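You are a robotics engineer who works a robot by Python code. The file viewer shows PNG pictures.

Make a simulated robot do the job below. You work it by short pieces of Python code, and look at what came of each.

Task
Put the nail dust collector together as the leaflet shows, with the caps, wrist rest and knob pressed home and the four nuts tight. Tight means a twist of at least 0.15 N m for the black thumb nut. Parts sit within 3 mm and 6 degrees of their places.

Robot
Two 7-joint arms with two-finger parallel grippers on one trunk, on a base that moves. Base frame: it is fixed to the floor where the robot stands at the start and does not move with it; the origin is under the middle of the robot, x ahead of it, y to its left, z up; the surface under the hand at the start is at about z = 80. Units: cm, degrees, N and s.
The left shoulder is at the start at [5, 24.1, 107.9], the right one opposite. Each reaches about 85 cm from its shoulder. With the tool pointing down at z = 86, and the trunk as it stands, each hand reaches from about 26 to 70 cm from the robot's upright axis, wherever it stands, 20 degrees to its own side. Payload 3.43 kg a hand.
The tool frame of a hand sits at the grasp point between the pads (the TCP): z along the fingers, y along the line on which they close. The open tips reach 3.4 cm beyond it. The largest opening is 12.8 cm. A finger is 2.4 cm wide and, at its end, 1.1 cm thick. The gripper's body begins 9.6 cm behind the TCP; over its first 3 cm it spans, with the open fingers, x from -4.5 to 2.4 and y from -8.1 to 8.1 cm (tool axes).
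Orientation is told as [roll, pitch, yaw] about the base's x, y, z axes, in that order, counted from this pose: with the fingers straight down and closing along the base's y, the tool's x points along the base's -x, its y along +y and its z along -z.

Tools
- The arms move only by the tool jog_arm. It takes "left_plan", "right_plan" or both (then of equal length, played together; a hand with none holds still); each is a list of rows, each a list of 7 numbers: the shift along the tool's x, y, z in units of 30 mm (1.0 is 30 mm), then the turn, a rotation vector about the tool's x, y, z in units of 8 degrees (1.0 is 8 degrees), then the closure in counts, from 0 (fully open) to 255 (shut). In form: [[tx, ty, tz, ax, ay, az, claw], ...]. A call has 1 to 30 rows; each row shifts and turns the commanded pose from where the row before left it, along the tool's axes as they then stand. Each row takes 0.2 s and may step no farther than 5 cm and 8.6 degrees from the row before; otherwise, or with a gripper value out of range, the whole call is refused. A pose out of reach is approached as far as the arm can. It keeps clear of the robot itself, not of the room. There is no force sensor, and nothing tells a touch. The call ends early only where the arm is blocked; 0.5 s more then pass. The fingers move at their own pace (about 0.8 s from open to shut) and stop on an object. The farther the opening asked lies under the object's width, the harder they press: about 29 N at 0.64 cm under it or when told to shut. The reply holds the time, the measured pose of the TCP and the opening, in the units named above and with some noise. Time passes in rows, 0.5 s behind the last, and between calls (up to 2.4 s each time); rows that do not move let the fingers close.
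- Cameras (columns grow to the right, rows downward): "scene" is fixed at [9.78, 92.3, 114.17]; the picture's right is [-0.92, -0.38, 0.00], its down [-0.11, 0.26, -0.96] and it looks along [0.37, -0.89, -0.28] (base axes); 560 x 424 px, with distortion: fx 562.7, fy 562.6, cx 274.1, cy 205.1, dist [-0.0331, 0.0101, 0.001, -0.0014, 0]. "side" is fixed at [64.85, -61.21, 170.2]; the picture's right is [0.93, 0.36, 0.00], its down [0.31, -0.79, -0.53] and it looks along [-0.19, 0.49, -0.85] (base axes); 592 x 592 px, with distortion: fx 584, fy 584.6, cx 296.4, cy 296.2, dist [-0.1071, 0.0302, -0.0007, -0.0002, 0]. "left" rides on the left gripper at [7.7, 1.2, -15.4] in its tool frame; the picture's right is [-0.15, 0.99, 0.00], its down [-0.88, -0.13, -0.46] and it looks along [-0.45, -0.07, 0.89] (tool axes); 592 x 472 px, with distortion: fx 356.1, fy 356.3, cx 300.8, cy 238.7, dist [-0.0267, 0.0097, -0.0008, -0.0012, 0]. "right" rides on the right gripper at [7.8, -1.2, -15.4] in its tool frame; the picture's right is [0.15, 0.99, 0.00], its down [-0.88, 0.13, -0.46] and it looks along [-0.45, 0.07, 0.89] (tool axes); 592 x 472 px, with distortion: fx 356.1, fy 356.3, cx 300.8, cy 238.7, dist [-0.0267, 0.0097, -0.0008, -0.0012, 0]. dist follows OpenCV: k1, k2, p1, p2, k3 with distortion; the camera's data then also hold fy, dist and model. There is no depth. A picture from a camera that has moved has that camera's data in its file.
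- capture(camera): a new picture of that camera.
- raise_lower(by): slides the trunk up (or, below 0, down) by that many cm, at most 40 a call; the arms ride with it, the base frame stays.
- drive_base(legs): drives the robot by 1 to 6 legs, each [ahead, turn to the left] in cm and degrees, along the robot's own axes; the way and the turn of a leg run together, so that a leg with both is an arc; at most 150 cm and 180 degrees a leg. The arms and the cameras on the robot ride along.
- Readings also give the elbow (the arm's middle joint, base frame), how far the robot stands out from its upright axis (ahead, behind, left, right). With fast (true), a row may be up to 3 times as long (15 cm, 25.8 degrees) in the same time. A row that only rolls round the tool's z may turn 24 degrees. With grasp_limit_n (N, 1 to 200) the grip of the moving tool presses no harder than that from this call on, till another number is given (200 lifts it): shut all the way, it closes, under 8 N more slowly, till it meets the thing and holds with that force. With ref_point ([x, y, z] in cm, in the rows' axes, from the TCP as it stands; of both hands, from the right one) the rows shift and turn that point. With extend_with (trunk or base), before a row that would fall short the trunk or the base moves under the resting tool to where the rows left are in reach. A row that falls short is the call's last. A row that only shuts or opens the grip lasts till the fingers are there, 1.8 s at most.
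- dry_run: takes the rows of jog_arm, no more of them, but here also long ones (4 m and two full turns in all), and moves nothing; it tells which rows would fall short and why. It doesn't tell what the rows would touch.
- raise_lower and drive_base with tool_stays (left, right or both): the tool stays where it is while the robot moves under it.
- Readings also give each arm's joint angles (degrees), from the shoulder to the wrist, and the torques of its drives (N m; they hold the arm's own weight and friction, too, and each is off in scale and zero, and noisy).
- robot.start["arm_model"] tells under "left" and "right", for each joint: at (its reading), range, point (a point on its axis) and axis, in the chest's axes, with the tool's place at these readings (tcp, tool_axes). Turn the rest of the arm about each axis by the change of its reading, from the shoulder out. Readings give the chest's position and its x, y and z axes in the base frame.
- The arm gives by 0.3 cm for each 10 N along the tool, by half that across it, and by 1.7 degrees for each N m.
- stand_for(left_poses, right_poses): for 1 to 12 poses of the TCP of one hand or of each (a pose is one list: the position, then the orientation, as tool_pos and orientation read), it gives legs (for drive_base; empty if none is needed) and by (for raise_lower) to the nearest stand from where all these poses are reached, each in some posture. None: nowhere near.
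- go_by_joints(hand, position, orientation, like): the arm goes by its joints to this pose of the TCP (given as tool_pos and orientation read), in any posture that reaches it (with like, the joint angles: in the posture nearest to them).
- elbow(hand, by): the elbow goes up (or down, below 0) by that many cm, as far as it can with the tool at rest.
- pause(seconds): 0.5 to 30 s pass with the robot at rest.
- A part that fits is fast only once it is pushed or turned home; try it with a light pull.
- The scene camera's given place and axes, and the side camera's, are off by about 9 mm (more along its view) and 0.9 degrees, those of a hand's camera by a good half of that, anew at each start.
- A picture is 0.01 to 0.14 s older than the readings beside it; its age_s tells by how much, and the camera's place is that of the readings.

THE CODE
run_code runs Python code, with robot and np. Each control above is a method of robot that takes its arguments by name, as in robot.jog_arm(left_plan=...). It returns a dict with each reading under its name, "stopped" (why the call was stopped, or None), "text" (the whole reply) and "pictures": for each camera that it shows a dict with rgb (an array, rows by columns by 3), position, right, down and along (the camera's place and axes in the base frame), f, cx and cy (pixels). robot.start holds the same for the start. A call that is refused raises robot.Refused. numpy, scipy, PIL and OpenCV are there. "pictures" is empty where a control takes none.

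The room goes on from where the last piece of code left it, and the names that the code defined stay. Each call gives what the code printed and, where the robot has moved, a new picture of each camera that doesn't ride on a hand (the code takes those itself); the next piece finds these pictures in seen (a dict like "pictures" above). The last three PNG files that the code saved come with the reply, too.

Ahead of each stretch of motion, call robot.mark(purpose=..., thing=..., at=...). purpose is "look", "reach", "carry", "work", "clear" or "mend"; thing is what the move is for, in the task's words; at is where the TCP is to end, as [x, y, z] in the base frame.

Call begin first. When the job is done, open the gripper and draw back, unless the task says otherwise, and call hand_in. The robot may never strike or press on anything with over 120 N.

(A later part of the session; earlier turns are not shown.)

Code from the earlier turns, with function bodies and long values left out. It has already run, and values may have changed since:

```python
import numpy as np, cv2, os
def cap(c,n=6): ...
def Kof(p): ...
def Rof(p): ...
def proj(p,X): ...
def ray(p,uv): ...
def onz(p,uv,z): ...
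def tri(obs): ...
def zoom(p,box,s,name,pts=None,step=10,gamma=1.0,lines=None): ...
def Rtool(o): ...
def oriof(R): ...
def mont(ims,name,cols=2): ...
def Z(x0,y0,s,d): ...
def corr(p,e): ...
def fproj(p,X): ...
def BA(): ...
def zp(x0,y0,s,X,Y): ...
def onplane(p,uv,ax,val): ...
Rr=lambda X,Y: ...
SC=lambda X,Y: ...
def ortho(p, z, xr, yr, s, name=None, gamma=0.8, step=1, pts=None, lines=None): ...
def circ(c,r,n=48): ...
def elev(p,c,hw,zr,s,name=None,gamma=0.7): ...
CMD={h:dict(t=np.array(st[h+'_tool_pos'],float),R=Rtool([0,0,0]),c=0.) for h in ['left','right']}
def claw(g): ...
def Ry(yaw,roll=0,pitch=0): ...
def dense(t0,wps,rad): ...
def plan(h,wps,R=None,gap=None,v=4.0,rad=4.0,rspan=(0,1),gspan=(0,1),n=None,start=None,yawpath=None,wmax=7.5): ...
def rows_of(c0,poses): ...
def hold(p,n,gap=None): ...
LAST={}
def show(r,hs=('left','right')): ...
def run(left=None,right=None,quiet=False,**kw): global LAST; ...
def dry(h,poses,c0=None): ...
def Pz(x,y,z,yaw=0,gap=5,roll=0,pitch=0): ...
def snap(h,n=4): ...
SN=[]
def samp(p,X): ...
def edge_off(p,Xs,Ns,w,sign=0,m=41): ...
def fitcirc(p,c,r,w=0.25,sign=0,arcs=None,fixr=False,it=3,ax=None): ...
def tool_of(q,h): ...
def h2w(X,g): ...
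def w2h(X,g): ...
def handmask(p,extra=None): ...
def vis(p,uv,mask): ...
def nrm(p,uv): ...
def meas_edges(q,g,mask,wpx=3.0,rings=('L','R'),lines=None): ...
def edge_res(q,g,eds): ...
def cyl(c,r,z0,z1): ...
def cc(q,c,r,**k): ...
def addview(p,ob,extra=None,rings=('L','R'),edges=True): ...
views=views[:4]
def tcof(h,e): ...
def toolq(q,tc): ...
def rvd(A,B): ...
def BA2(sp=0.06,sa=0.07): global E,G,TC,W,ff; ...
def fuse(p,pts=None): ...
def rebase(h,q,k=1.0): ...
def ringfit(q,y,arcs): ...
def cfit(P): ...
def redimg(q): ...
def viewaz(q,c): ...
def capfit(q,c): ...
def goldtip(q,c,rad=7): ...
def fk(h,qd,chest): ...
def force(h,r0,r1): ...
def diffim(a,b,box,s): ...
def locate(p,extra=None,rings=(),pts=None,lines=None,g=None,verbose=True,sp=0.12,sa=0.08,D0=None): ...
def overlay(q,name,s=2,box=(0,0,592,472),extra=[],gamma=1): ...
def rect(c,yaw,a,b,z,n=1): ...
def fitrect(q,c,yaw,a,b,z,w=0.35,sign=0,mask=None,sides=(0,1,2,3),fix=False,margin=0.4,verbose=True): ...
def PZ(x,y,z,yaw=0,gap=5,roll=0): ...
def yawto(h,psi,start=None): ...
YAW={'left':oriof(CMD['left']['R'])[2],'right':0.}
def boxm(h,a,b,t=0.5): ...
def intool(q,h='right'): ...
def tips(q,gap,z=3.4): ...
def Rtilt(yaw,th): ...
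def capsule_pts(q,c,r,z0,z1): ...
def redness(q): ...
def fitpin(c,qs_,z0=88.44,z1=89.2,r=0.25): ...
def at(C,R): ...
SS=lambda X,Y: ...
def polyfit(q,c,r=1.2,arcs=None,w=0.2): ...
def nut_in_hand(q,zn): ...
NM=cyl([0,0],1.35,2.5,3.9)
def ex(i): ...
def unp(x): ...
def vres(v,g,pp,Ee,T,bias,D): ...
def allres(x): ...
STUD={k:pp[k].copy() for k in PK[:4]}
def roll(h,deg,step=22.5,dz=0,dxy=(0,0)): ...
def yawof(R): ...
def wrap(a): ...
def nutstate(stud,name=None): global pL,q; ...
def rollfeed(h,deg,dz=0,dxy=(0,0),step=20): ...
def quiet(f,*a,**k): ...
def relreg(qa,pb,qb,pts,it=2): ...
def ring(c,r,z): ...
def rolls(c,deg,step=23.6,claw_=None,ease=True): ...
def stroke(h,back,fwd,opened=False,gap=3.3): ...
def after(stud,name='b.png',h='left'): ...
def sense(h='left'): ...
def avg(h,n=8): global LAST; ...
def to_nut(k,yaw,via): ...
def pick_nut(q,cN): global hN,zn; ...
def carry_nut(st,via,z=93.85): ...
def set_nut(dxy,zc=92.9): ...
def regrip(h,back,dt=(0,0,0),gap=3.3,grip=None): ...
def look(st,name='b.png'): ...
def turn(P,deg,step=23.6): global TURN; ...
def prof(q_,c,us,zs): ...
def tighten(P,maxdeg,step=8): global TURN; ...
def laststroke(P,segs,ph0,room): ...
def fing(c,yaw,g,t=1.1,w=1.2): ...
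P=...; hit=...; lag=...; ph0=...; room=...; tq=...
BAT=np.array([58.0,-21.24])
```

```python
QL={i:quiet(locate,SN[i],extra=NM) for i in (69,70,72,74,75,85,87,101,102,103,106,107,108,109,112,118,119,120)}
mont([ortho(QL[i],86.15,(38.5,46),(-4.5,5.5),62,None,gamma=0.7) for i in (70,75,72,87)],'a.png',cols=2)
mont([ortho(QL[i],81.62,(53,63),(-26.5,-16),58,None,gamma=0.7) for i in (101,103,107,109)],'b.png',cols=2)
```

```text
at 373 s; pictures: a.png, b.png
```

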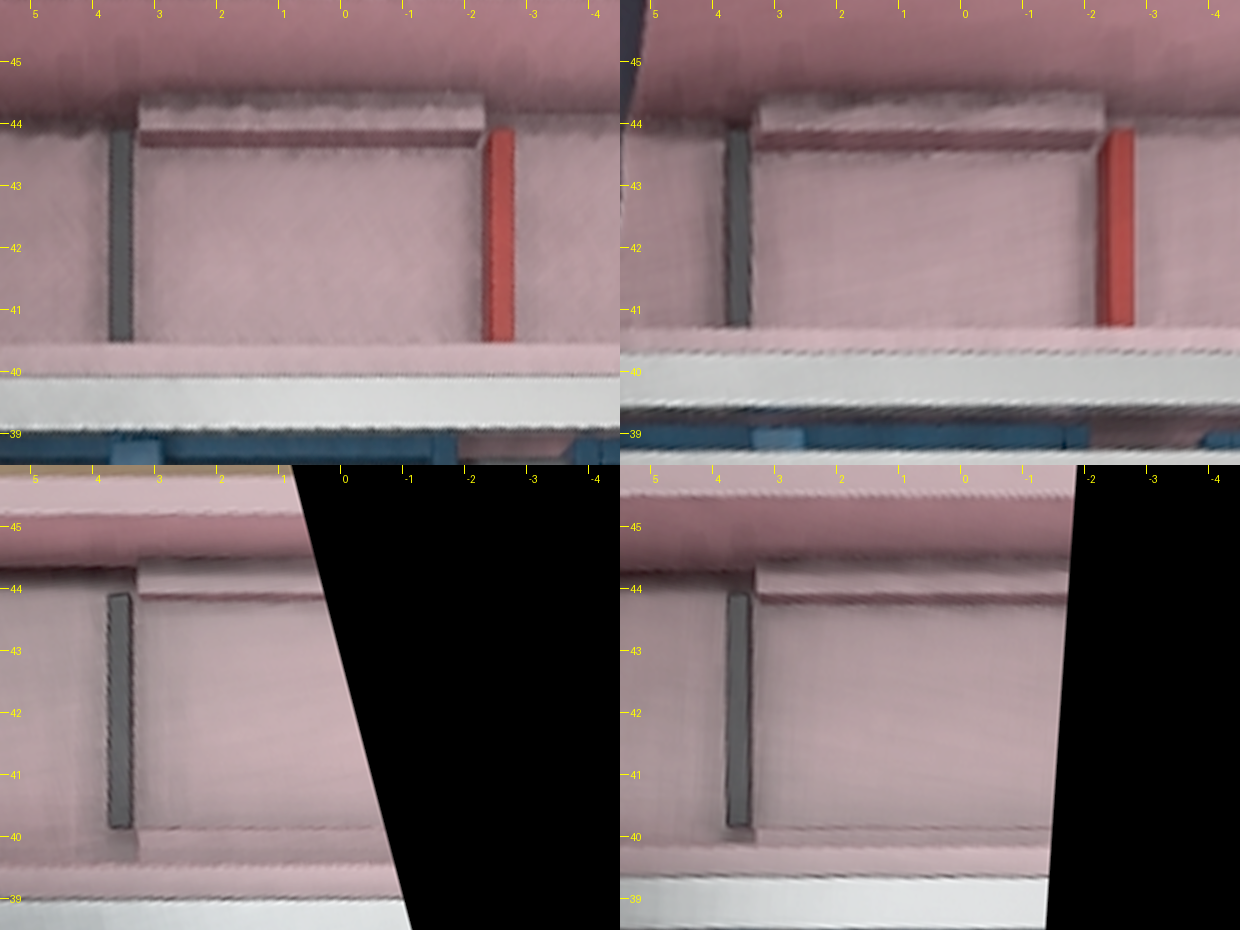

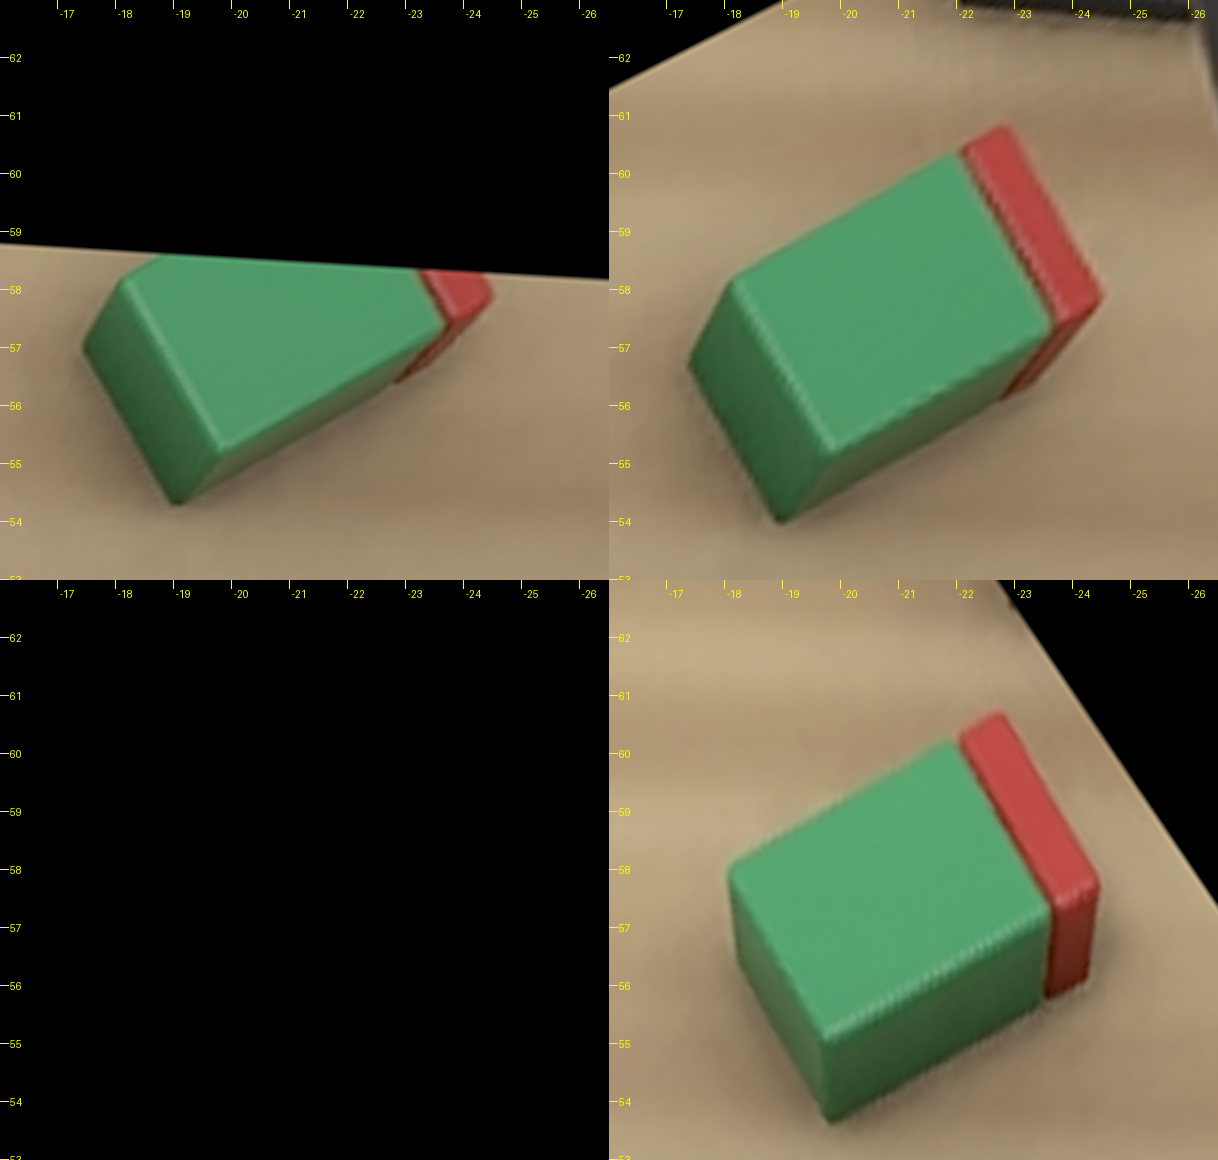

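```python
BAT=np.array([57.97,-21.27]); POCK=np.array([42.02,0.49])
robot.mark(purpose='clear',thing='fourth thumb nut',at=[33,31,102])
run(left=hold(CMD['left'],1,gap=4.0),quiet=True)
robot.mark(purpose='reach',thing='battery',at=[*BAT,84.5])
t=CMD['left']['t']
PR=plan('right',[[56.5,-24.5,98],[*BAT,93],[*BAT,86.4]],yawpath=-164.5,gap=7.0,n=15,rad=[5,3],rspan=(0,0.85))
PL=plan('left',[[t[0],t[1],99],[33,31,102]],n=15,rad=3,gap=6)
for h,P in(('right',PR),('left',PL)):
    rw=np.array(rows_of(CMD[h],P)); print(h,3*np.linalg.norm(rw[:,:3],axis=1).max(),8*np.abs(rw[:,5]).max())
print(robot.dry_run(left_plan=rows_of(CMD['left'],PL),right_plan=rows_of(CMD['right'],PR))['text'])
r=run(left=PL,right=PR,fast=True); YAW['right']=-149.5
pR=snap('right'); q=fuse(pR)
ortho(q,81.62,(52,64),(-27,-15),75,'a.png',gamma=0.7)
```

```text
right 2.3550177962976853 17.202614379084977
left 2.440719900856121 1.2377133508588329e-14
every row is in reach
left pos [ 32.84  31.05 101.76] err [-0.16  0.05 -0.24] ori [-0.1, -0.2, -16.1] gap 6.0 q [105.9, 70.0, -71.3, 121.0, -66.3, 115.0, -138.9] tq [8.85, -2.24, 6.51, -1.73, 0.03, 0.12, 0.0]
right pos [ 58.02 -21.39  86.33] err [ 0.05 -0.12 -0.07] ori [0.1, 0.0, -149.4] gap 6.99 q [98.0, 29.4, -100.5, 67.0, -81.2, 86.8, 6.0] tq [15.44, -0.21, 5.86, -0.73, 0.0, 0.01, 0.05]
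clock 377.4 stopped None chest [0.01, -0.04, 107.92] base [-0.22, -0.08, 0.3]
snap 123 right cam in read frame [  7.7   -1.3  -15.49] in cmd frame [  7.68  -1.21 -15.42]
fuse tool [ 57.95 -21.31  86.39] [   0.12   -0.03 -149.35] t-cmd [-0.02 -0.04 -0.01]
at 377 s; pictures: scene, side, a.png
```

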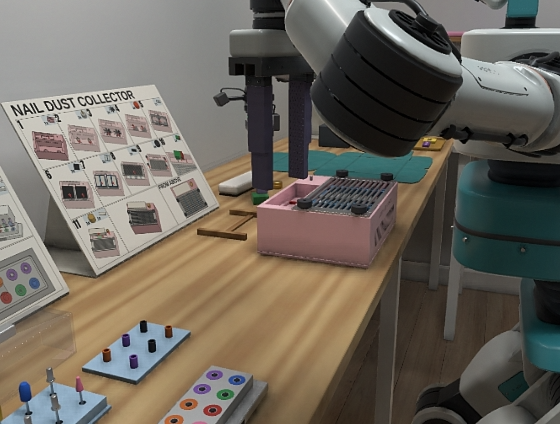

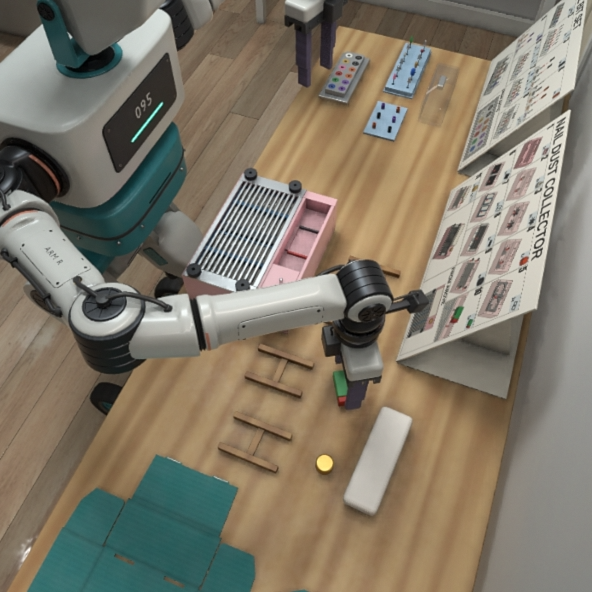

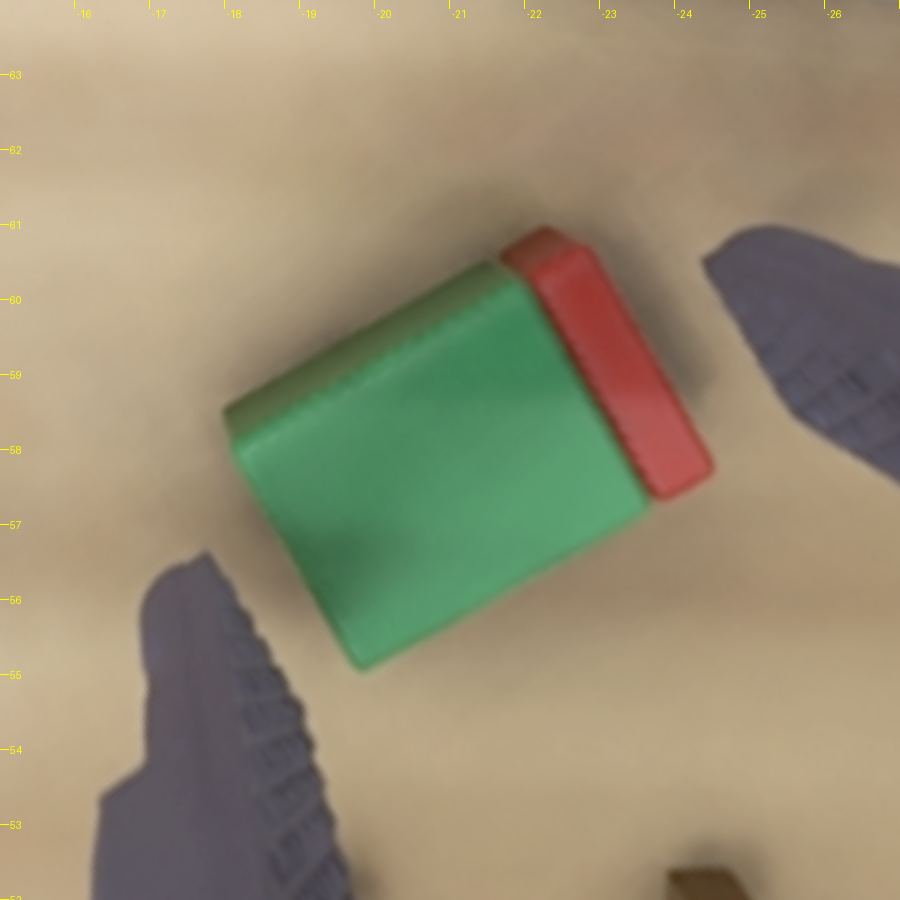

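```python
x=fitrect(q,BAT,30.5,3.5,5.5,81.62,w=0.25)
d=x[:2]-q['tt'][:2]; print('rel',d,'yaw',x[2])
t=CMD['right']['t']; yw=x[2]-180-0.1
P=plan('right',[[t[0]+d[0]*0.9,t[1]+d[1]*0.9,84.52]],R=Ry(yw),gap=6.4,n=3); P+=hold(P[-1],1,gap=4.9)
r=run(right=P); YAW['right']=yw
pR=snap('right'); q=fuse(pR); zb=q['tt'][2]-81.62
it=intool(q,'right'); xb=fitrect(it,[0,0],0,3.5,5.5,-zb,w=0.25,sides=(0,1)); print('zb',zb)
zoom(pR,(180,130,420,300),4,'a.png',gamma=0.7)
```

```text
rect c 57.87 -21.32 yaw 29.69 size 3.53 5.55 med 0.01 n [19 19 11 11]
rel [-0.08 -0.  ] yaw 29.69329484637507
right pos [ 57.95 -21.38  84.58] err [ 0.05 -0.11  0.06] ori [0.2, -0.1, -150.6] gap 5.52 q [96.3, 29.6, -101.0, 67.6, -82.0, 84.9, 7.6] tq [15.32, -0.48, 5.77, -0.5, 0.1, -0.06, 0.04]
clock 379.0 stopped None chest [0.01, -0.04, 107.92] base [-0.22, -0.08, 0.3]
snap 124 right cam in read frame [  7.65  -1.16 -15.45] in cmd frame [  7.67  -1.07 -15.49]
fuse tool [ 57.9  -21.37  84.61] [   0.15   -0.06 -150.59] t-cmd [-0.   -0.09  0.09]
rect c -0.01 -0.00 yaw 0.40 size 3.53 5.50 med 0.005 n [18 19  0  0]
zb 2.9897528937992774
at 379 s; pictures: scene, side, a.png
```

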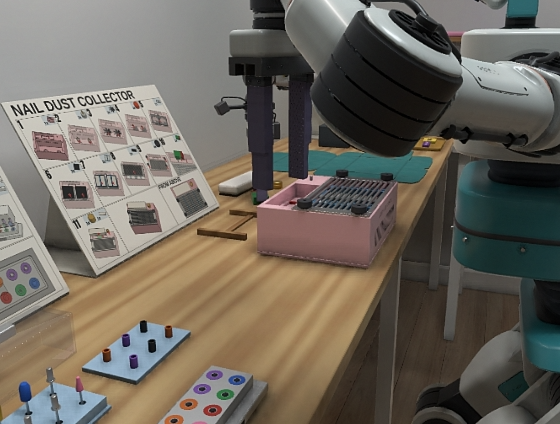

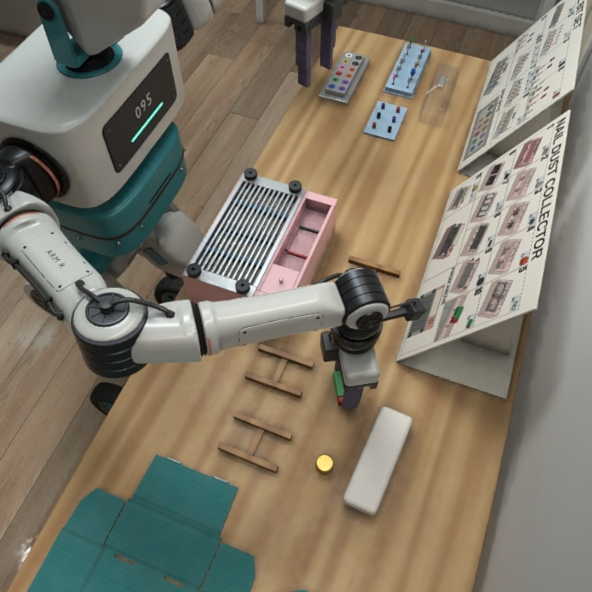

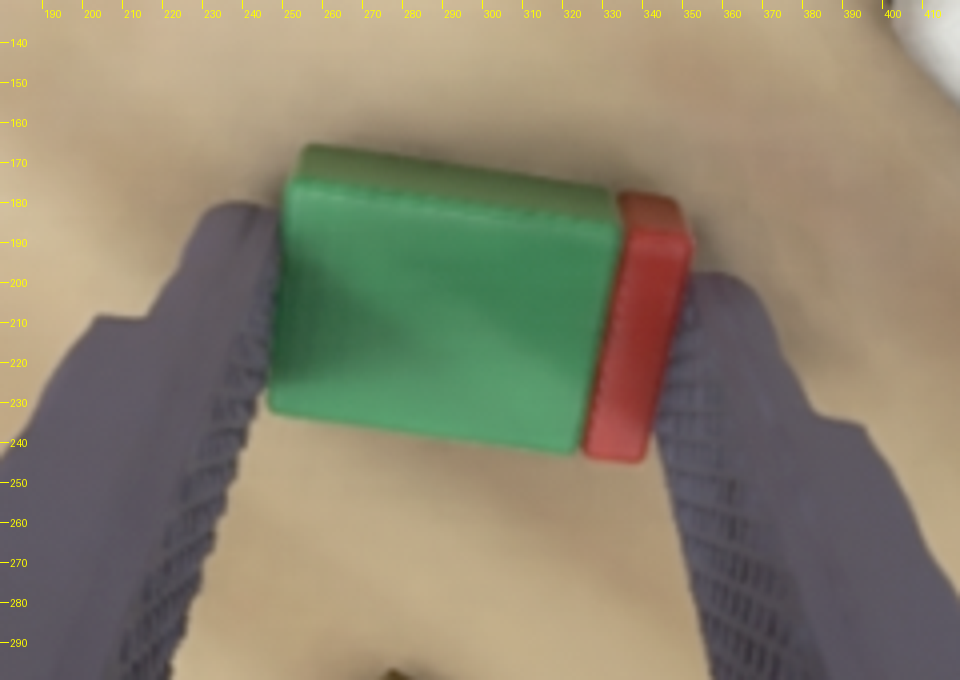

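```python
robot.mark(purpose='carry',thing='battery',at=[*POCK,90.3])
t=CMD['right']['t']; yw=-180.25
P=plan('right',[[t[0],t[1],96.4],[*POCK,96.4],[*POCK,91.55]],R=Ry(yw),v=3.6,rad=[5,2.5],rspan=(0.12,0.8))
print(np.round([p['t'] for p in P],1).tolist()); print(dry('right',P))
r=run(right=P); YAW['right']=yw
```

```text
[[57.9, -21.3, 84.9], [57.9, -21.3, 86.2], [57.9, -21.3, 88.3], [57.9, -21.3, 91.3], [57.4, -20.6, 94.6], [55.8, -18.3, 96.3], [53.8, -15.6, 96.4], [51.8, -12.9, 96.4], [49.7, -10.1, 96.4], [47.7, -7.4, 96.4], [45.7, -4.6, 96.4], [43.7, -1.9, 96.4], [42.2, 0.2, 95.3], [42.0, 0.5, 93.3], [42.0, 0.5, 92.0], [42.0, 0.5, 91.6]]
every row is in reach
right pos [41.87  0.49 91.37] err [-0.15  0.   -0.18] ori [0.3, 0.1, 179.9] gap 5.52 q [107.6, 11.9, -97.8, 93.0, -73.2, 85.4, 79.5] tq [12.82, 0.58, 6.49, -1.68, -0.06, -0.1, 0.04]
clock 382.5 stopped None chest [-0.08, 0.04, 107.86] base [-0.22, -0.08, 0.3]
at 383 s; pictures: scene, side
```

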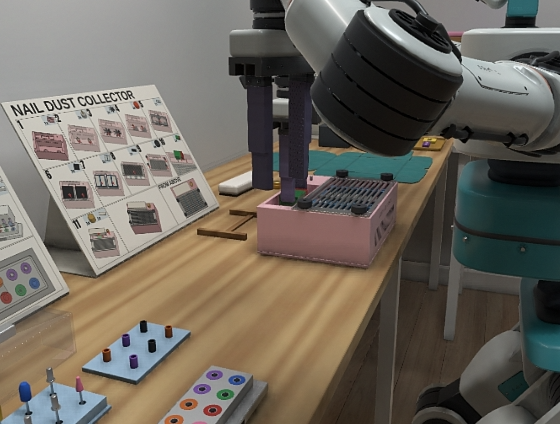

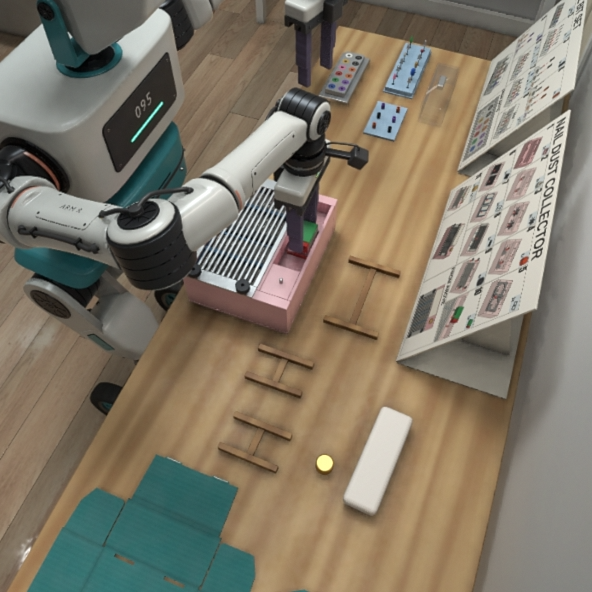

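```python
BM=np.array([[x,y,z] for x in(-1.9,1.9) for y in(-2.9,2.9) for z in(zb-0.1,zb+1.85)])
pR=snap('right'); q=locate(pR,extra=BM); overlay(q,'n1.png',s=1.5)
it=intool(q,'right'); xb=fitrect(it,[0,0],0,3.5,5.5,-zb,w=0.25,sides=(0,1))
cb=q['tt']+q['tR']@np.array([-xb[0],0,zb+1.75]); print('battery bottom centre',cb,'offset',POCK-cb[:2],'yaw',yawof(q['tR'])+xb[2])
ortho(q,86.15,(38,46.5),(-6,7),80,'a.png',gamma=0.7,lines=[np.array([[40.13,-2.4],[43.9,-2.4],[43.9,3.38],[40.13,3.38],[40.13,-2.4]])])
```

```text
snap 125 right cam in read frame [  7.84  -1.06 -15.51] in cmd frame [  7.65  -1.16 -15.34]
locate n 147 med 0.23 D [ 0.06 -0.05  0.    0.03  0.   -0.09] tool [42.03  0.43 91.46] [  0.19   0.13 179.73] t-cmd [ 0.01 -0.06 -0.09] t-read [ 0.16 -0.06  0.09]
rect c -0.01 0.00 yaw -0.61 size 3.47 5.50 med 0.02 n [19 19  0  0]
battery bottom centre [42.05  0.42 86.72] offset [-0.03  0.07] yaw 179.12219437966826
at 383 s; pictures: n1.png, a.png
```

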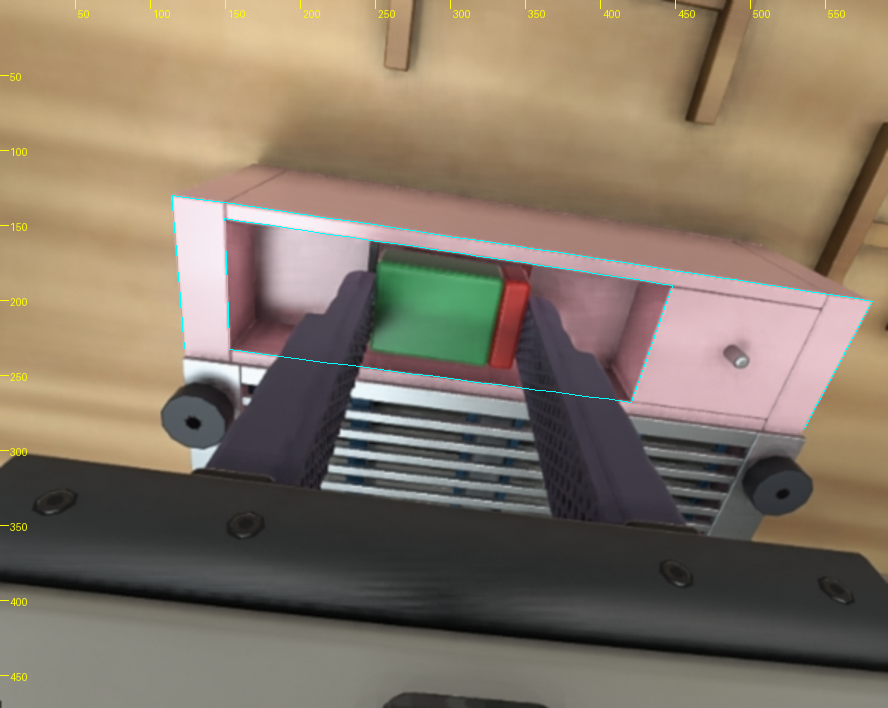

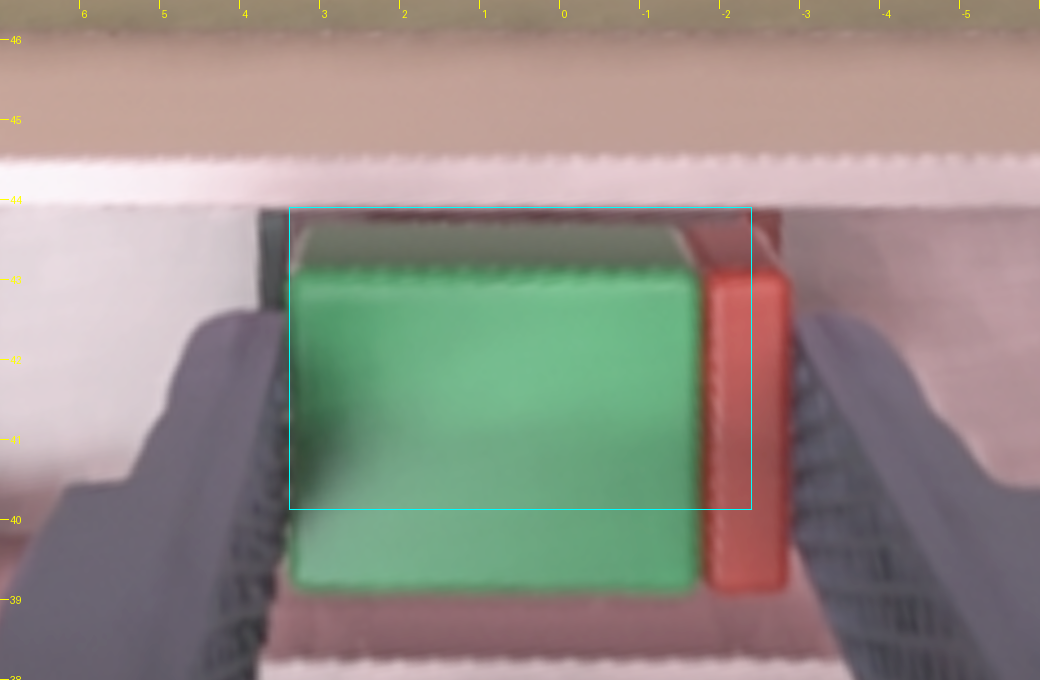

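```python
t=CMD['right']['t']; r0_=LAST
P=plan('right',[[t[0]-0.02,t[1]+0.07,t[2]-0.3],[t[0]-0.02,t[1]+0.07,90.25]],R=Ry(-180.1),n=5,rad=0.2)
r=run(right=P); print('force',force('right',r0_,r))
pR=snap('right'); q=locate(pR,extra=BM)
it=intool(q,'right'); xb=fitrect(it,[0,0],0,3.5,5.5,-zb,w=0.25,sides=(0,1))
cb=q['tt']+q['tR']@np.array([-xb[0],0,zb+1.75]); print('battery bottom centre',cb,'offset',POCK-cb[:2])
ortho(q,86.15,(38,46.5),(-6,7),80,'a.png',gamma=0.7,lines=[np.array([[40.13,-2.4],[43.9,-2.4],[43.9,3.38],[40.13,3.38],[40.13,-2.4]])])
```

```text
right pos [42.07  0.54 90.85] err [ 0.07 -0.02  0.6 ] ori [0.4, 0.3, 179.8] gap 5.52 q [107.0, 11.7, -98.2, 93.0, -73.8, 84.9, 79.6] tq [7.65, -0.59, 2.63, -0.85, -0.25, -0.55, 0.07]
clock 383.6 stopped None chest [-0.12, 0.06, 107.88] base [-0.22, -0.08, 0.3]
force [-1.19 -1.67 14.16]
snap 126 right cam in read frame [  7.64  -1.05 -15.55] in cmd frame [  7.63  -1.12 -16.18]
locate n 147 med 0.26 D [ 0.11 -0.08  0.04  0.04  0.02 -0.07] tool [42.05  0.43 90.93] [  0.24   0.32 179.71] t-cmd [ 0.05 -0.13  0.68] t-read [-0.02 -0.11  0.08]
rect c -0.01 0.00 yaw -0.12 size 3.41 5.50 med 0.017 n [19 19  0  0]
battery bottom centre [42.09  0.41 86.19] offset [-0.07  0.08]
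at 384 s; pictures: scene, side, a.png
```

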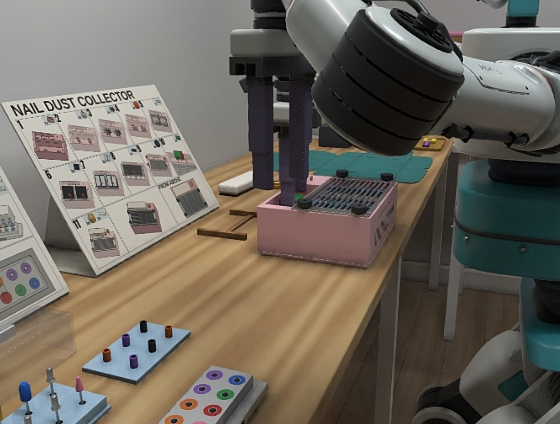

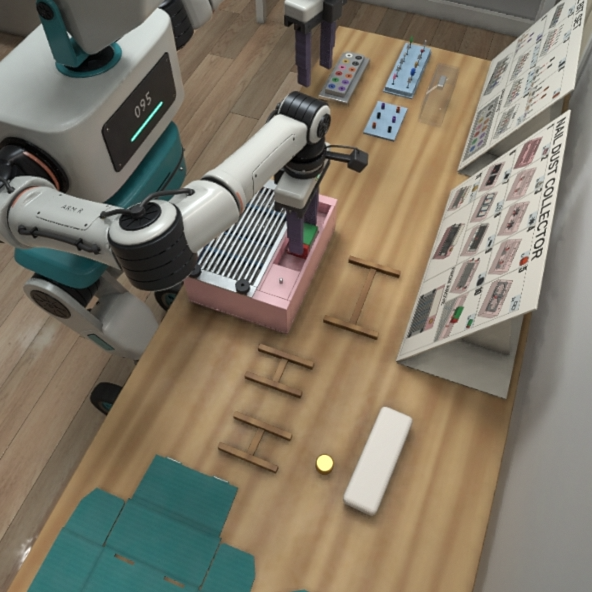

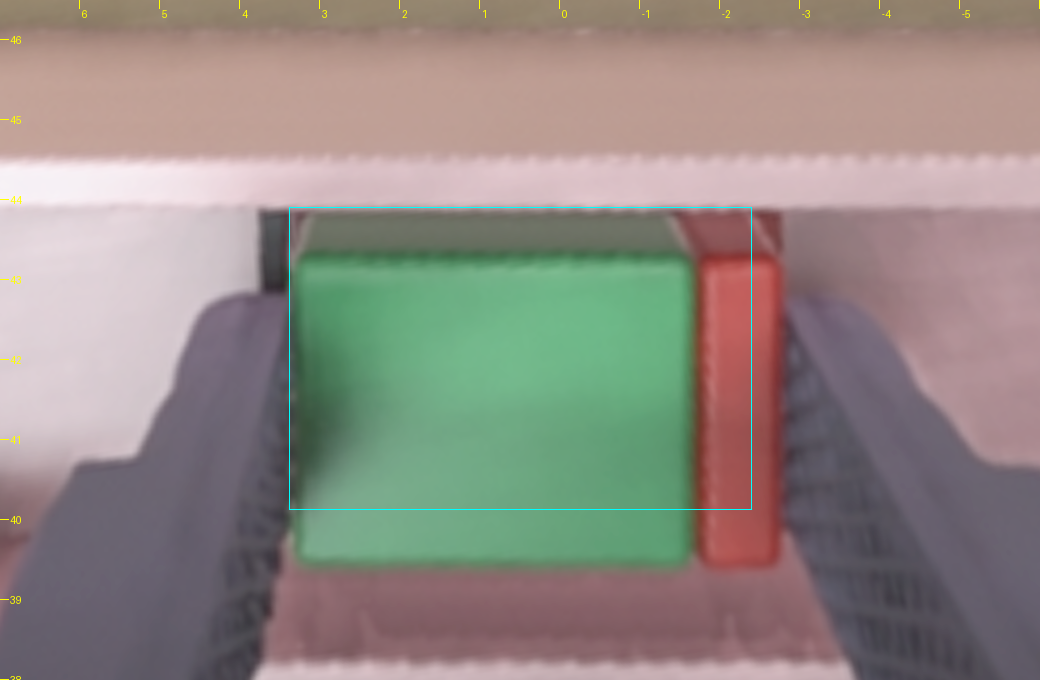

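```python
robot.mark(purpose='mend',thing='battery (caught on the edge of the red bar)',at=[*POCK,90.3])
t=CMD['right']['t']
P=plan('right',[[t[0]-0.04,t[1]+0.09,91.2]],n=2)
r=run(right=P); r0_=r
pR=snap('right'); q=locate(pR,extra=BM)
it=intool(q,'right'); xb=fitrect(it,[0,0],0,3.5,5.5,-zb,w=0.25,sides=(0,1))
cb=q['tt']+q['tR']@np.array([-xb[0],0,zb+1.75]); print('battery bottom centre',cb,'offset',POCK-cb[:2])
ortho(q,86.15,(41.5,45),(-3.6,4.6),150,'a.png',gamma=0.6,lines=[np.array([[40.13,-2.4],[43.9,-2.4],[43.9,3.38],[40.13,3.38],[40.13,-2.4]])])
```

```text
right pos [41.91  0.63 91.04] err [-0.05 -0.02 -0.16] ori [0.3, 0.0, 179.8] gap 5.52 q [107.2, 11.7, -98.0, 93.1, -73.6, 85.0, 79.7] tq [13.04, 1.35, 6.68, -1.89, 0.05, 0.03, 0.02]
clock 384.4 stopped None chest [-0.04, -0.0, 107.9] base [-0.22, -0.08, 0.3]
snap 127 right cam in read frame [  7.74  -1.07 -15.53] in cmd frame [  7.69  -1.11 -15.36]
locate n 148 med 0.21 D [ 0.11 -0.07  0.04  0.1   0.01 -0.1 ] tool [42.    0.54 91.09] [  0.07   0.11 179.77] t-cmd [ 0.04 -0.11 -0.11] t-read [ 0.09 -0.09  0.05]
rect c -0.01 0.00 yaw -0.39 size 3.45 5.50 med 0.018 n [19 19  0  0]
battery bottom centre [42.02  0.54 86.35] offset [-0.   -0.05]
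at 384 s; pictures: scene, side, a.png
```

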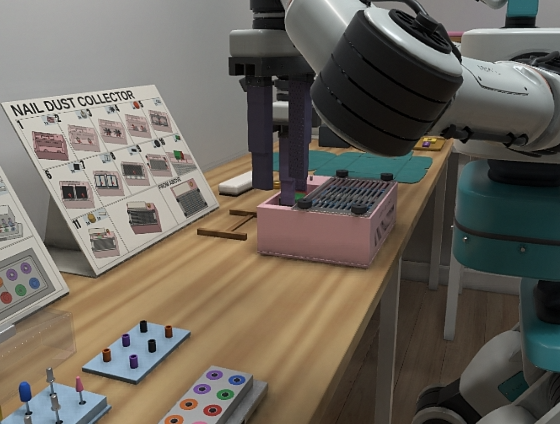

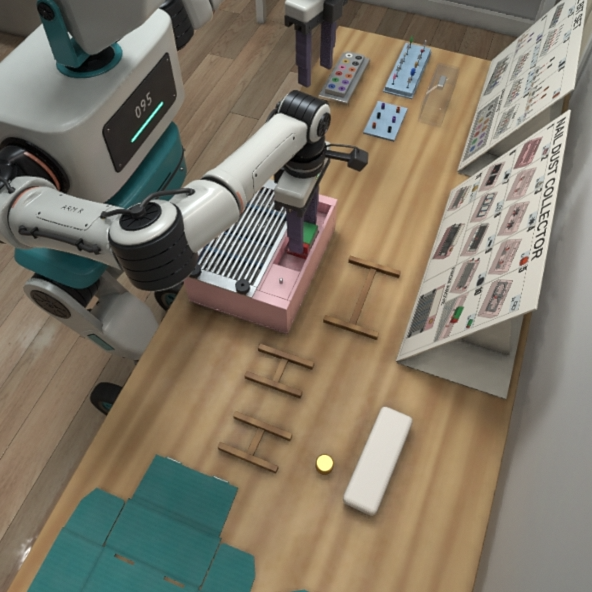

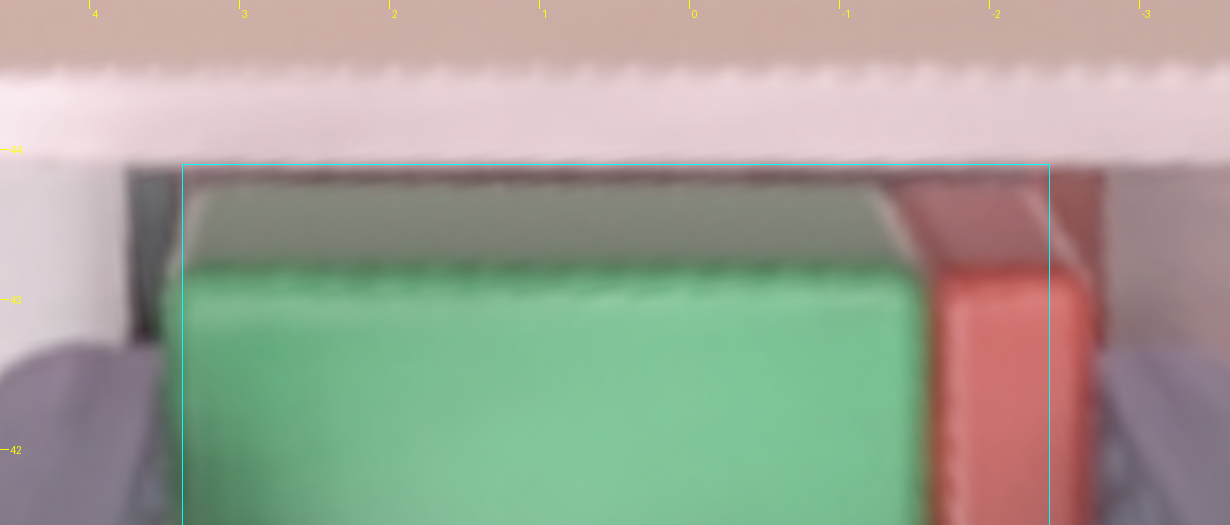

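```python
robot.mark(purpose='carry',thing='battery',at=[*POCK,90.3])
t=CMD['right']['t']
r=run(right=plan('right',[[t[0],t[1],90.7]],n=2)); print('force',force('right',r0_,r))
if r['right_tool_pos'][2]<90.74:
    r=run(right=plan('right',[[t[0],t[1],90.25]],n=2)); print('force',force('right',r0_,r))
pR=snap('right'); q=locate(pR,extra=BM)
it=intool(q,'right'); xb=fitrect(it,[0,0],0,3.5,5.5,-zb,w=0.25,sides=(0,1))
cb=q['tt']+q['tR']@np.array([-xb[0],0,zb+1.75]); print('battery bottom centre',cb,'offset',POCK-cb[:2])
ortho(q,86.15,(38,46.5),(-6,7),80,'a.png',gamma=0.7,lines=[np.array([[40.13,-2.4],[43.9,-2.4],[43.9,3.38],[40.13,3.38],[40.13,-2.4]])])
```

```text
right pos [42.05  0.46 90.62] err [ 0.09 -0.19 -0.08] ori [0.3, 0.0, 179.8] gap 5.52 q [106.8, 11.7, -98.3, 93.3, -74.0, 84.5, 79.8] tq [13.14, 0.87, 6.81, -1.76, 0.11, 0.07, 0.0]
clock 385.3 stopped None chest [-0.04, -0.0, 107.91] base [-0.22, -0.08, 0.3]
force [ 0.37  0.02 -0.31]
right pos [41.95  0.52 90.39] err [-0.01 -0.13  0.14] ori [0.3, -0.1, 179.9] gap 5.52 q [106.5, 11.8, -98.5, 93.4, -74.2, 84.3, 79.7] tq [11.61, 0.77, 5.46, -1.91, -0.22, 0.06, 0.06]
clock 385.8 stopped None chest [-0.05, -0.0, 107.92] base [-0.22, -0.08, 0.3]
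force [-1.01  0.17  4.09]
snap 128 right cam in read frame [  7.62  -1.1  -15.4 ] in cmd frame [  7.64  -1.05 -15.52]
locate n 144 med 0.26 D [ 0.14 -0.13 -0.02  0.1   0.01 -0.14] tool [42.02  0.47 90.34] [  0.06   0.04 179.77] t-cmd [ 0.06 -0.18  0.09] t-read [ 0.07 -0.05 -0.05]
rect c 0.01 -0.00 yaw 0.32 size 3.40 5.50 med 0.011 n [19 19  0  0]
battery bottom centre [42.01  0.46 85.6 ] offset [0.01 0.03]
at 386 s; pictures: scene, side, a.png
```

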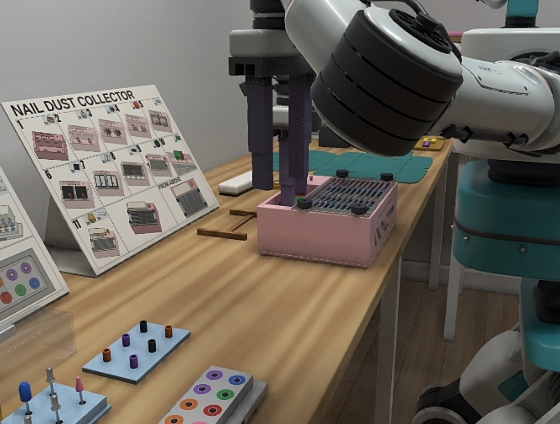

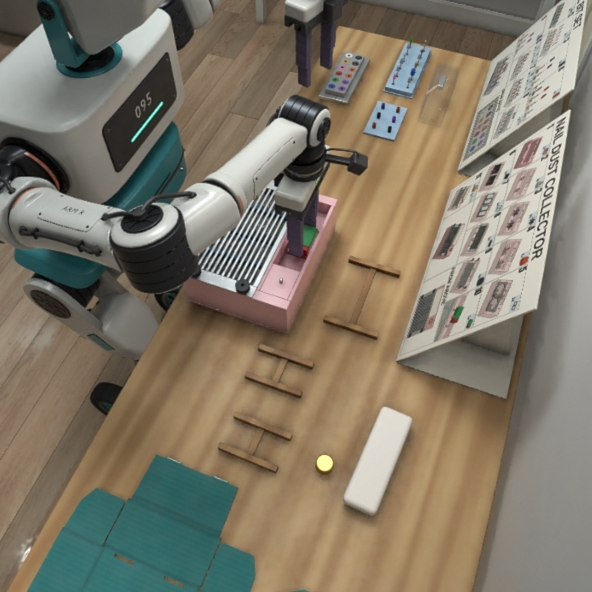

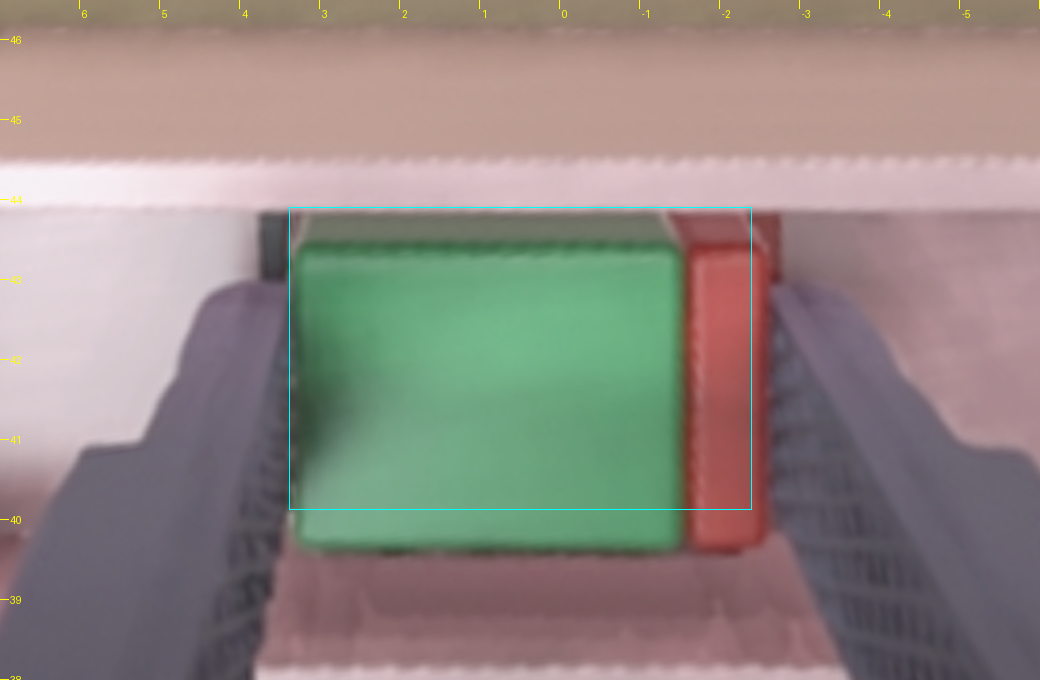

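```python
for i in (125,126,127,128): QL[i]=quiet(locate,SN[i],extra=BM)
QL[98]=quiet(fuse,SN[98]); QL[97]=quiet(fuse,SN[97])
POST=np.array([42.35,-10.66]); KN=np.array([59.0,-34.55])
ims=[ortho(QL[i],89.4,(40.5,44),(-12.5,-9),125,None,gamma=0.8) for i in (101,102,106,125,127,128)]
mont(ims,'a.png',cols=3)
Sd=cap('side',10); qd=dict(views[3]['q']); qd['rgb']=Sd['rgb']
ims=[ortho(x,81.3,(55.5,62.5),(-38,-31),62,None,gamma=0.8) for x in (QL[98],QL[106],qd)]
ims+=[ortho(x,82.3,(60,74),(-42,-20),20,None,gamma=0.9,step=2) for x in (QL[106],qd,QL[103])]
mont(ims,'b.png',cols=3)
```

```text
at 386 s; pictures: a.png, b.png
```

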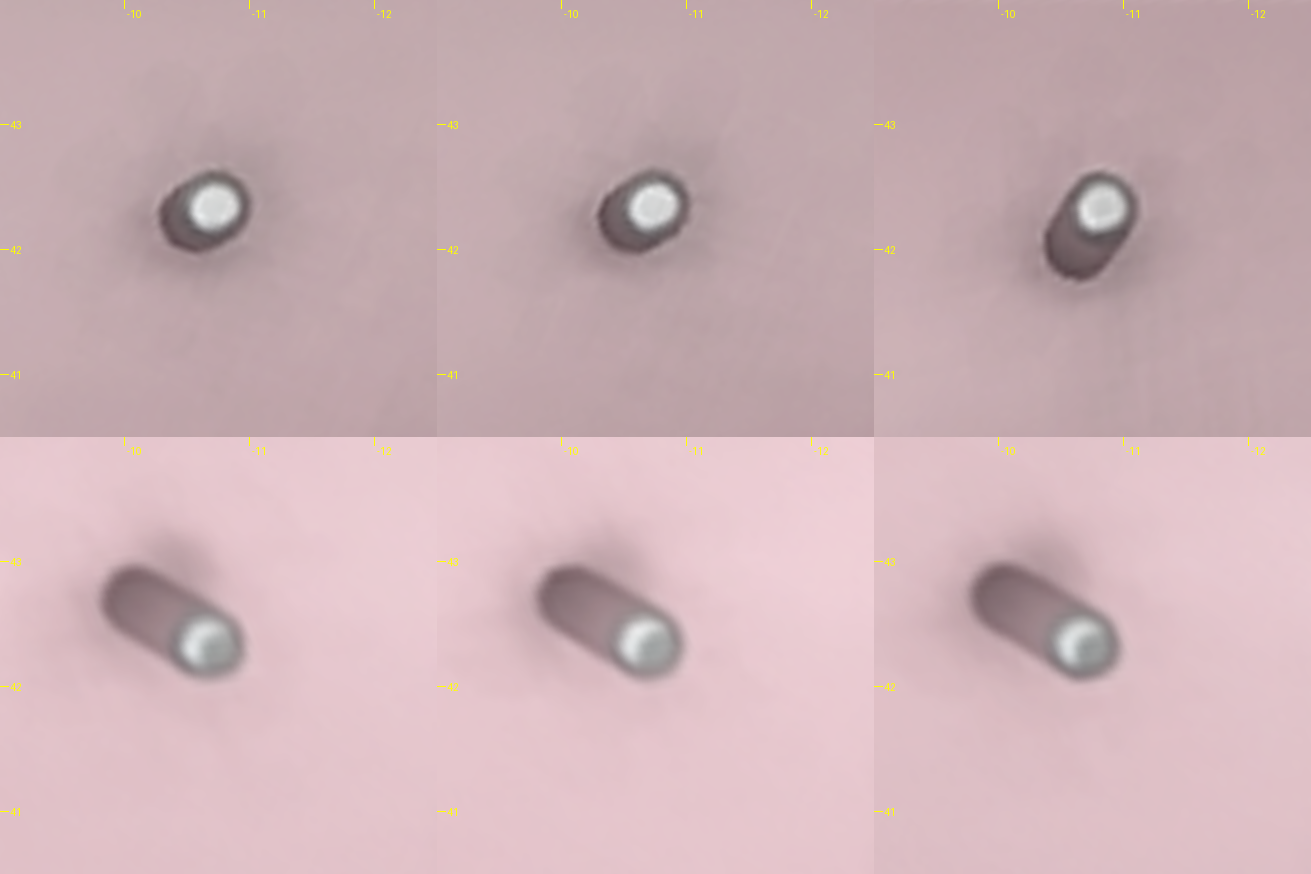

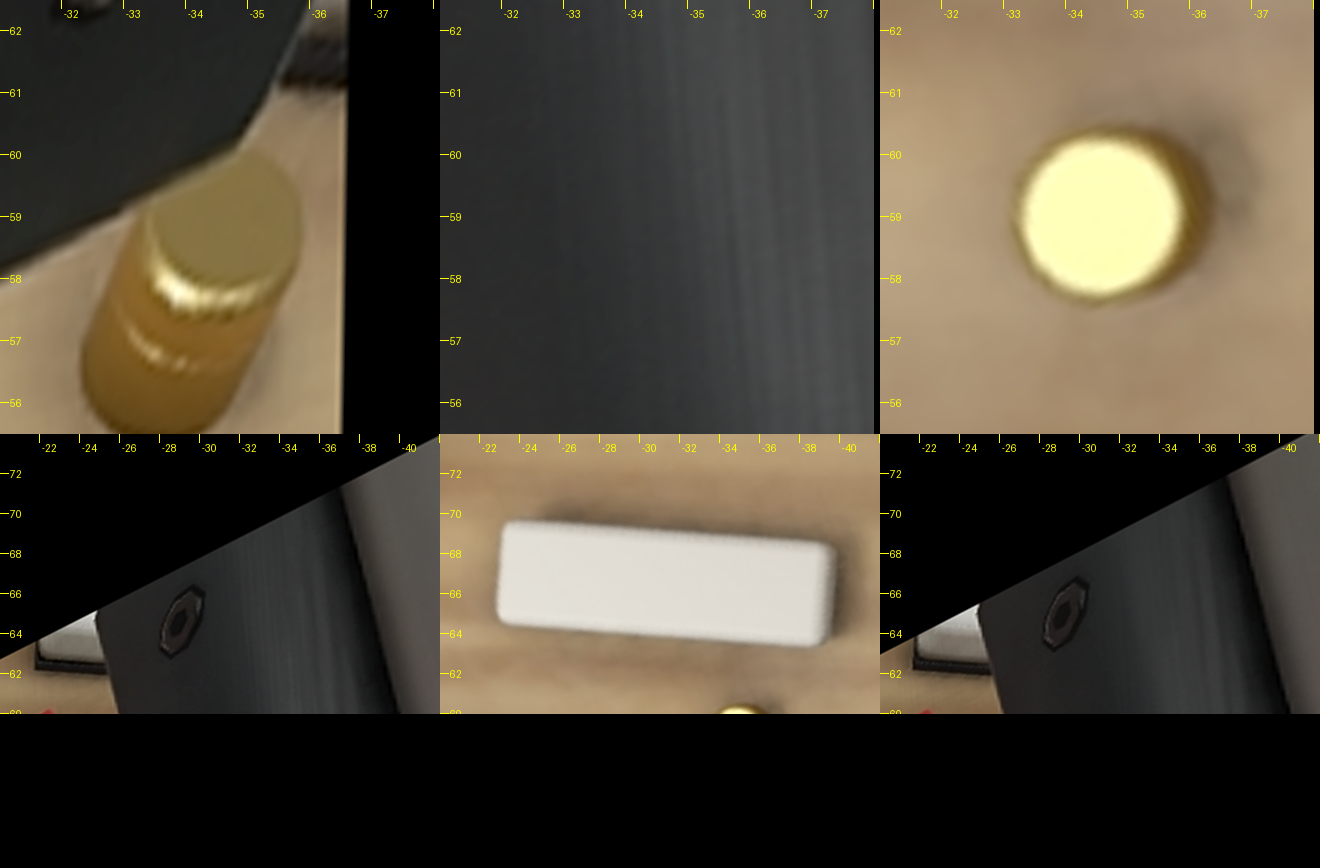

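```python
POST=np.array([42.33,-10.70]); WR=np.array([66.5,-31.1])
x=fitrect(dict(qd,cam='side'),WR,-4.1,5.2,16.2,82.1,w=0.5,mask=np.zeros((592,592),bool),margin=1.0)
def PS(x,y,z,yaw,**k): return dict(t=np.array([x,y,z]),R=Ry(yaw,**k),c=0)
pre=[PS(42,0.5,97,-180),PS(55,-30,95,-120)]
print('knob',dry('right',pre+[PS(*KN,84,-100),PS(*KN,95,-100),PS(*POST,95,-90),PS(*POST,92,-90)]))
for y,z in ((-31.1,84.6),(-31.1,88),(-29,84.6),(-27,84.6),(-33,84.6)):
    xx=WR[0]+(y-WR[1])*0.072
    print(y,z,dry('right',pre+[PS(xx,y,z,-94.1)]))
for dx in (0.5,1,1.5,2,3): print(dx,dry('right',pre+[PS(WR[0]-dx,WR[1],84.6,-94.1)]))
r=robot.stand_for(right_poses=[[*WR,84.6,0,0,-94.1],[*WR,95,0,0,-94.1],[42.03,0.48,92,0,0,-90],[42.03,0.48,97,0,0,-90]]); print(r['text'])
print(robot.start['arm_model']['right'])
```

```text
rect c 66.54 -31.05 yaw -4.27 size 5.23 16.36 med 0.006 n [58 58 13 13]
knob every row is in reach
-31.1 84.6 right hand would fall short: row 3 (row 3: the arm is stretched; short by 1.0 cm and 2.0 degrees; no clear posture reaches the last pose from here; it does with the base 10.0 cm ahead and 0.0 to the left; it does with the tool turned by [-1.0, -15.0, 0.0] degrees about the base axes; with extend_with the robot looks for a place from which the rows are in reach)
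-31.1 88 right hand would fall short: row 3 (row 3: the arm is stretched; short by 1.0 cm and 2.0 degrees; no clear posture reaches the last pose from here; it does with the base 10.0 cm ahead and 0.0 to the left; it does with the tool turned by [-1.0, -15.0, 0.0] degrees about the base axes; with extend_with the robot looks for a place from which the rows are in reach)
-29 84.6 right hand would fall short: row 3 (row 3: the arm is stretched; short by 0.9 cm and 1.0 degrees; no clear posture reaches the last pose from here; it does with the base 10.0 cm ahead and 0.0 to the left; it does with the tool turned by [-1.0, -15.0, 0.0] degrees about the base axes; with extend_with the robot looks for a place from which the rows are in reach)
-27 84.6 right hand would fall short: row 3 (row 3: the arm is stretched; short by 0.9 cm and 1.0 degrees; no clear posture reaches the last pose from here; it does with the base 10.0 cm ahead and 0.0 to the left; it does with the tool turned by [-1.0, -15.0, 0.0] degrees about the base axes; with extend_with the robot looks for a place from which the rows are in reach)
-33 84.6 right hand would fall short: row 3 (row 3: joint 4 at its end (1 is at the shoulder); short by 1.1 cm and 2.0 degrees; no clear posture reaches the last pose from here; it does with the base 10.0 cm ahead and 0.0 to the left; it does with the tool turned by [-1.0, -15.0, 0.0] degrees about the base axes; with extend_with the robot looks for a place from which the rows are in reach)
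0.5 right hand would fall short: row 3 (row 3: the arm is stretched; short by 0.4 cm and 1.0 degrees; no clear posture reaches the last pose from here; it does with the base 10.0 cm ahead and 0.0 to the left; it does with the tool turned by [-1.0, -15.0, 0.0] degrees about the base axes; with extend_with the robot looks for a place from which the rows are in reach)
1 every row is in reach
1.5 every row is in reach
2 every row is in reach
3 every row is in reach
legs: [[0.0, -90.0], [7.5, 0.0], [0.0, 120.0]]
by: 0.0
{'at': [114.33, 41.69, -69.56, 111.16, -56.89, 115.16, -99.53], 'range': [[-66.0, 170.0], [-23.0, 147.0], [-147.0, 147.0], [2.0, 144.0], [-164.0, 164.0], [-115.0, 115.0], [-172.0, 172.0]], 'point': [[5.0, -17.68, 0.0], [5.0, -24.12, 0.0], [11.33, -30.3, 2.86], [26.94, -43.34, 10.69], [29.96, -35.5, 15.76], [33.01, -17.29, 24.43], [33.01, -17.29, 18.93]], 'axis': [[0.0, -1.0, 0.0], [0.4119, 0.0, -0.9112], [0.6804, -0.6651, 0.3076], [-0.5977, -0.2608, 0.7581], [0.1499, 0.8926, 0.4252], [-0.9862, 0.1655, 0.0001], [-0.0001, 0.0001, -1.0]], 'slides': [False, False, False, False, False, False, False], 'tcp': [33.01, -17.29, 0.83], 'tool_axes': [[-1.0, 0.0, 0.0001], [0.0, 1.0, 0.0001], [-0.0001, 0.0001, -1.0]]}
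at 386 s; pictures: scene, side
```

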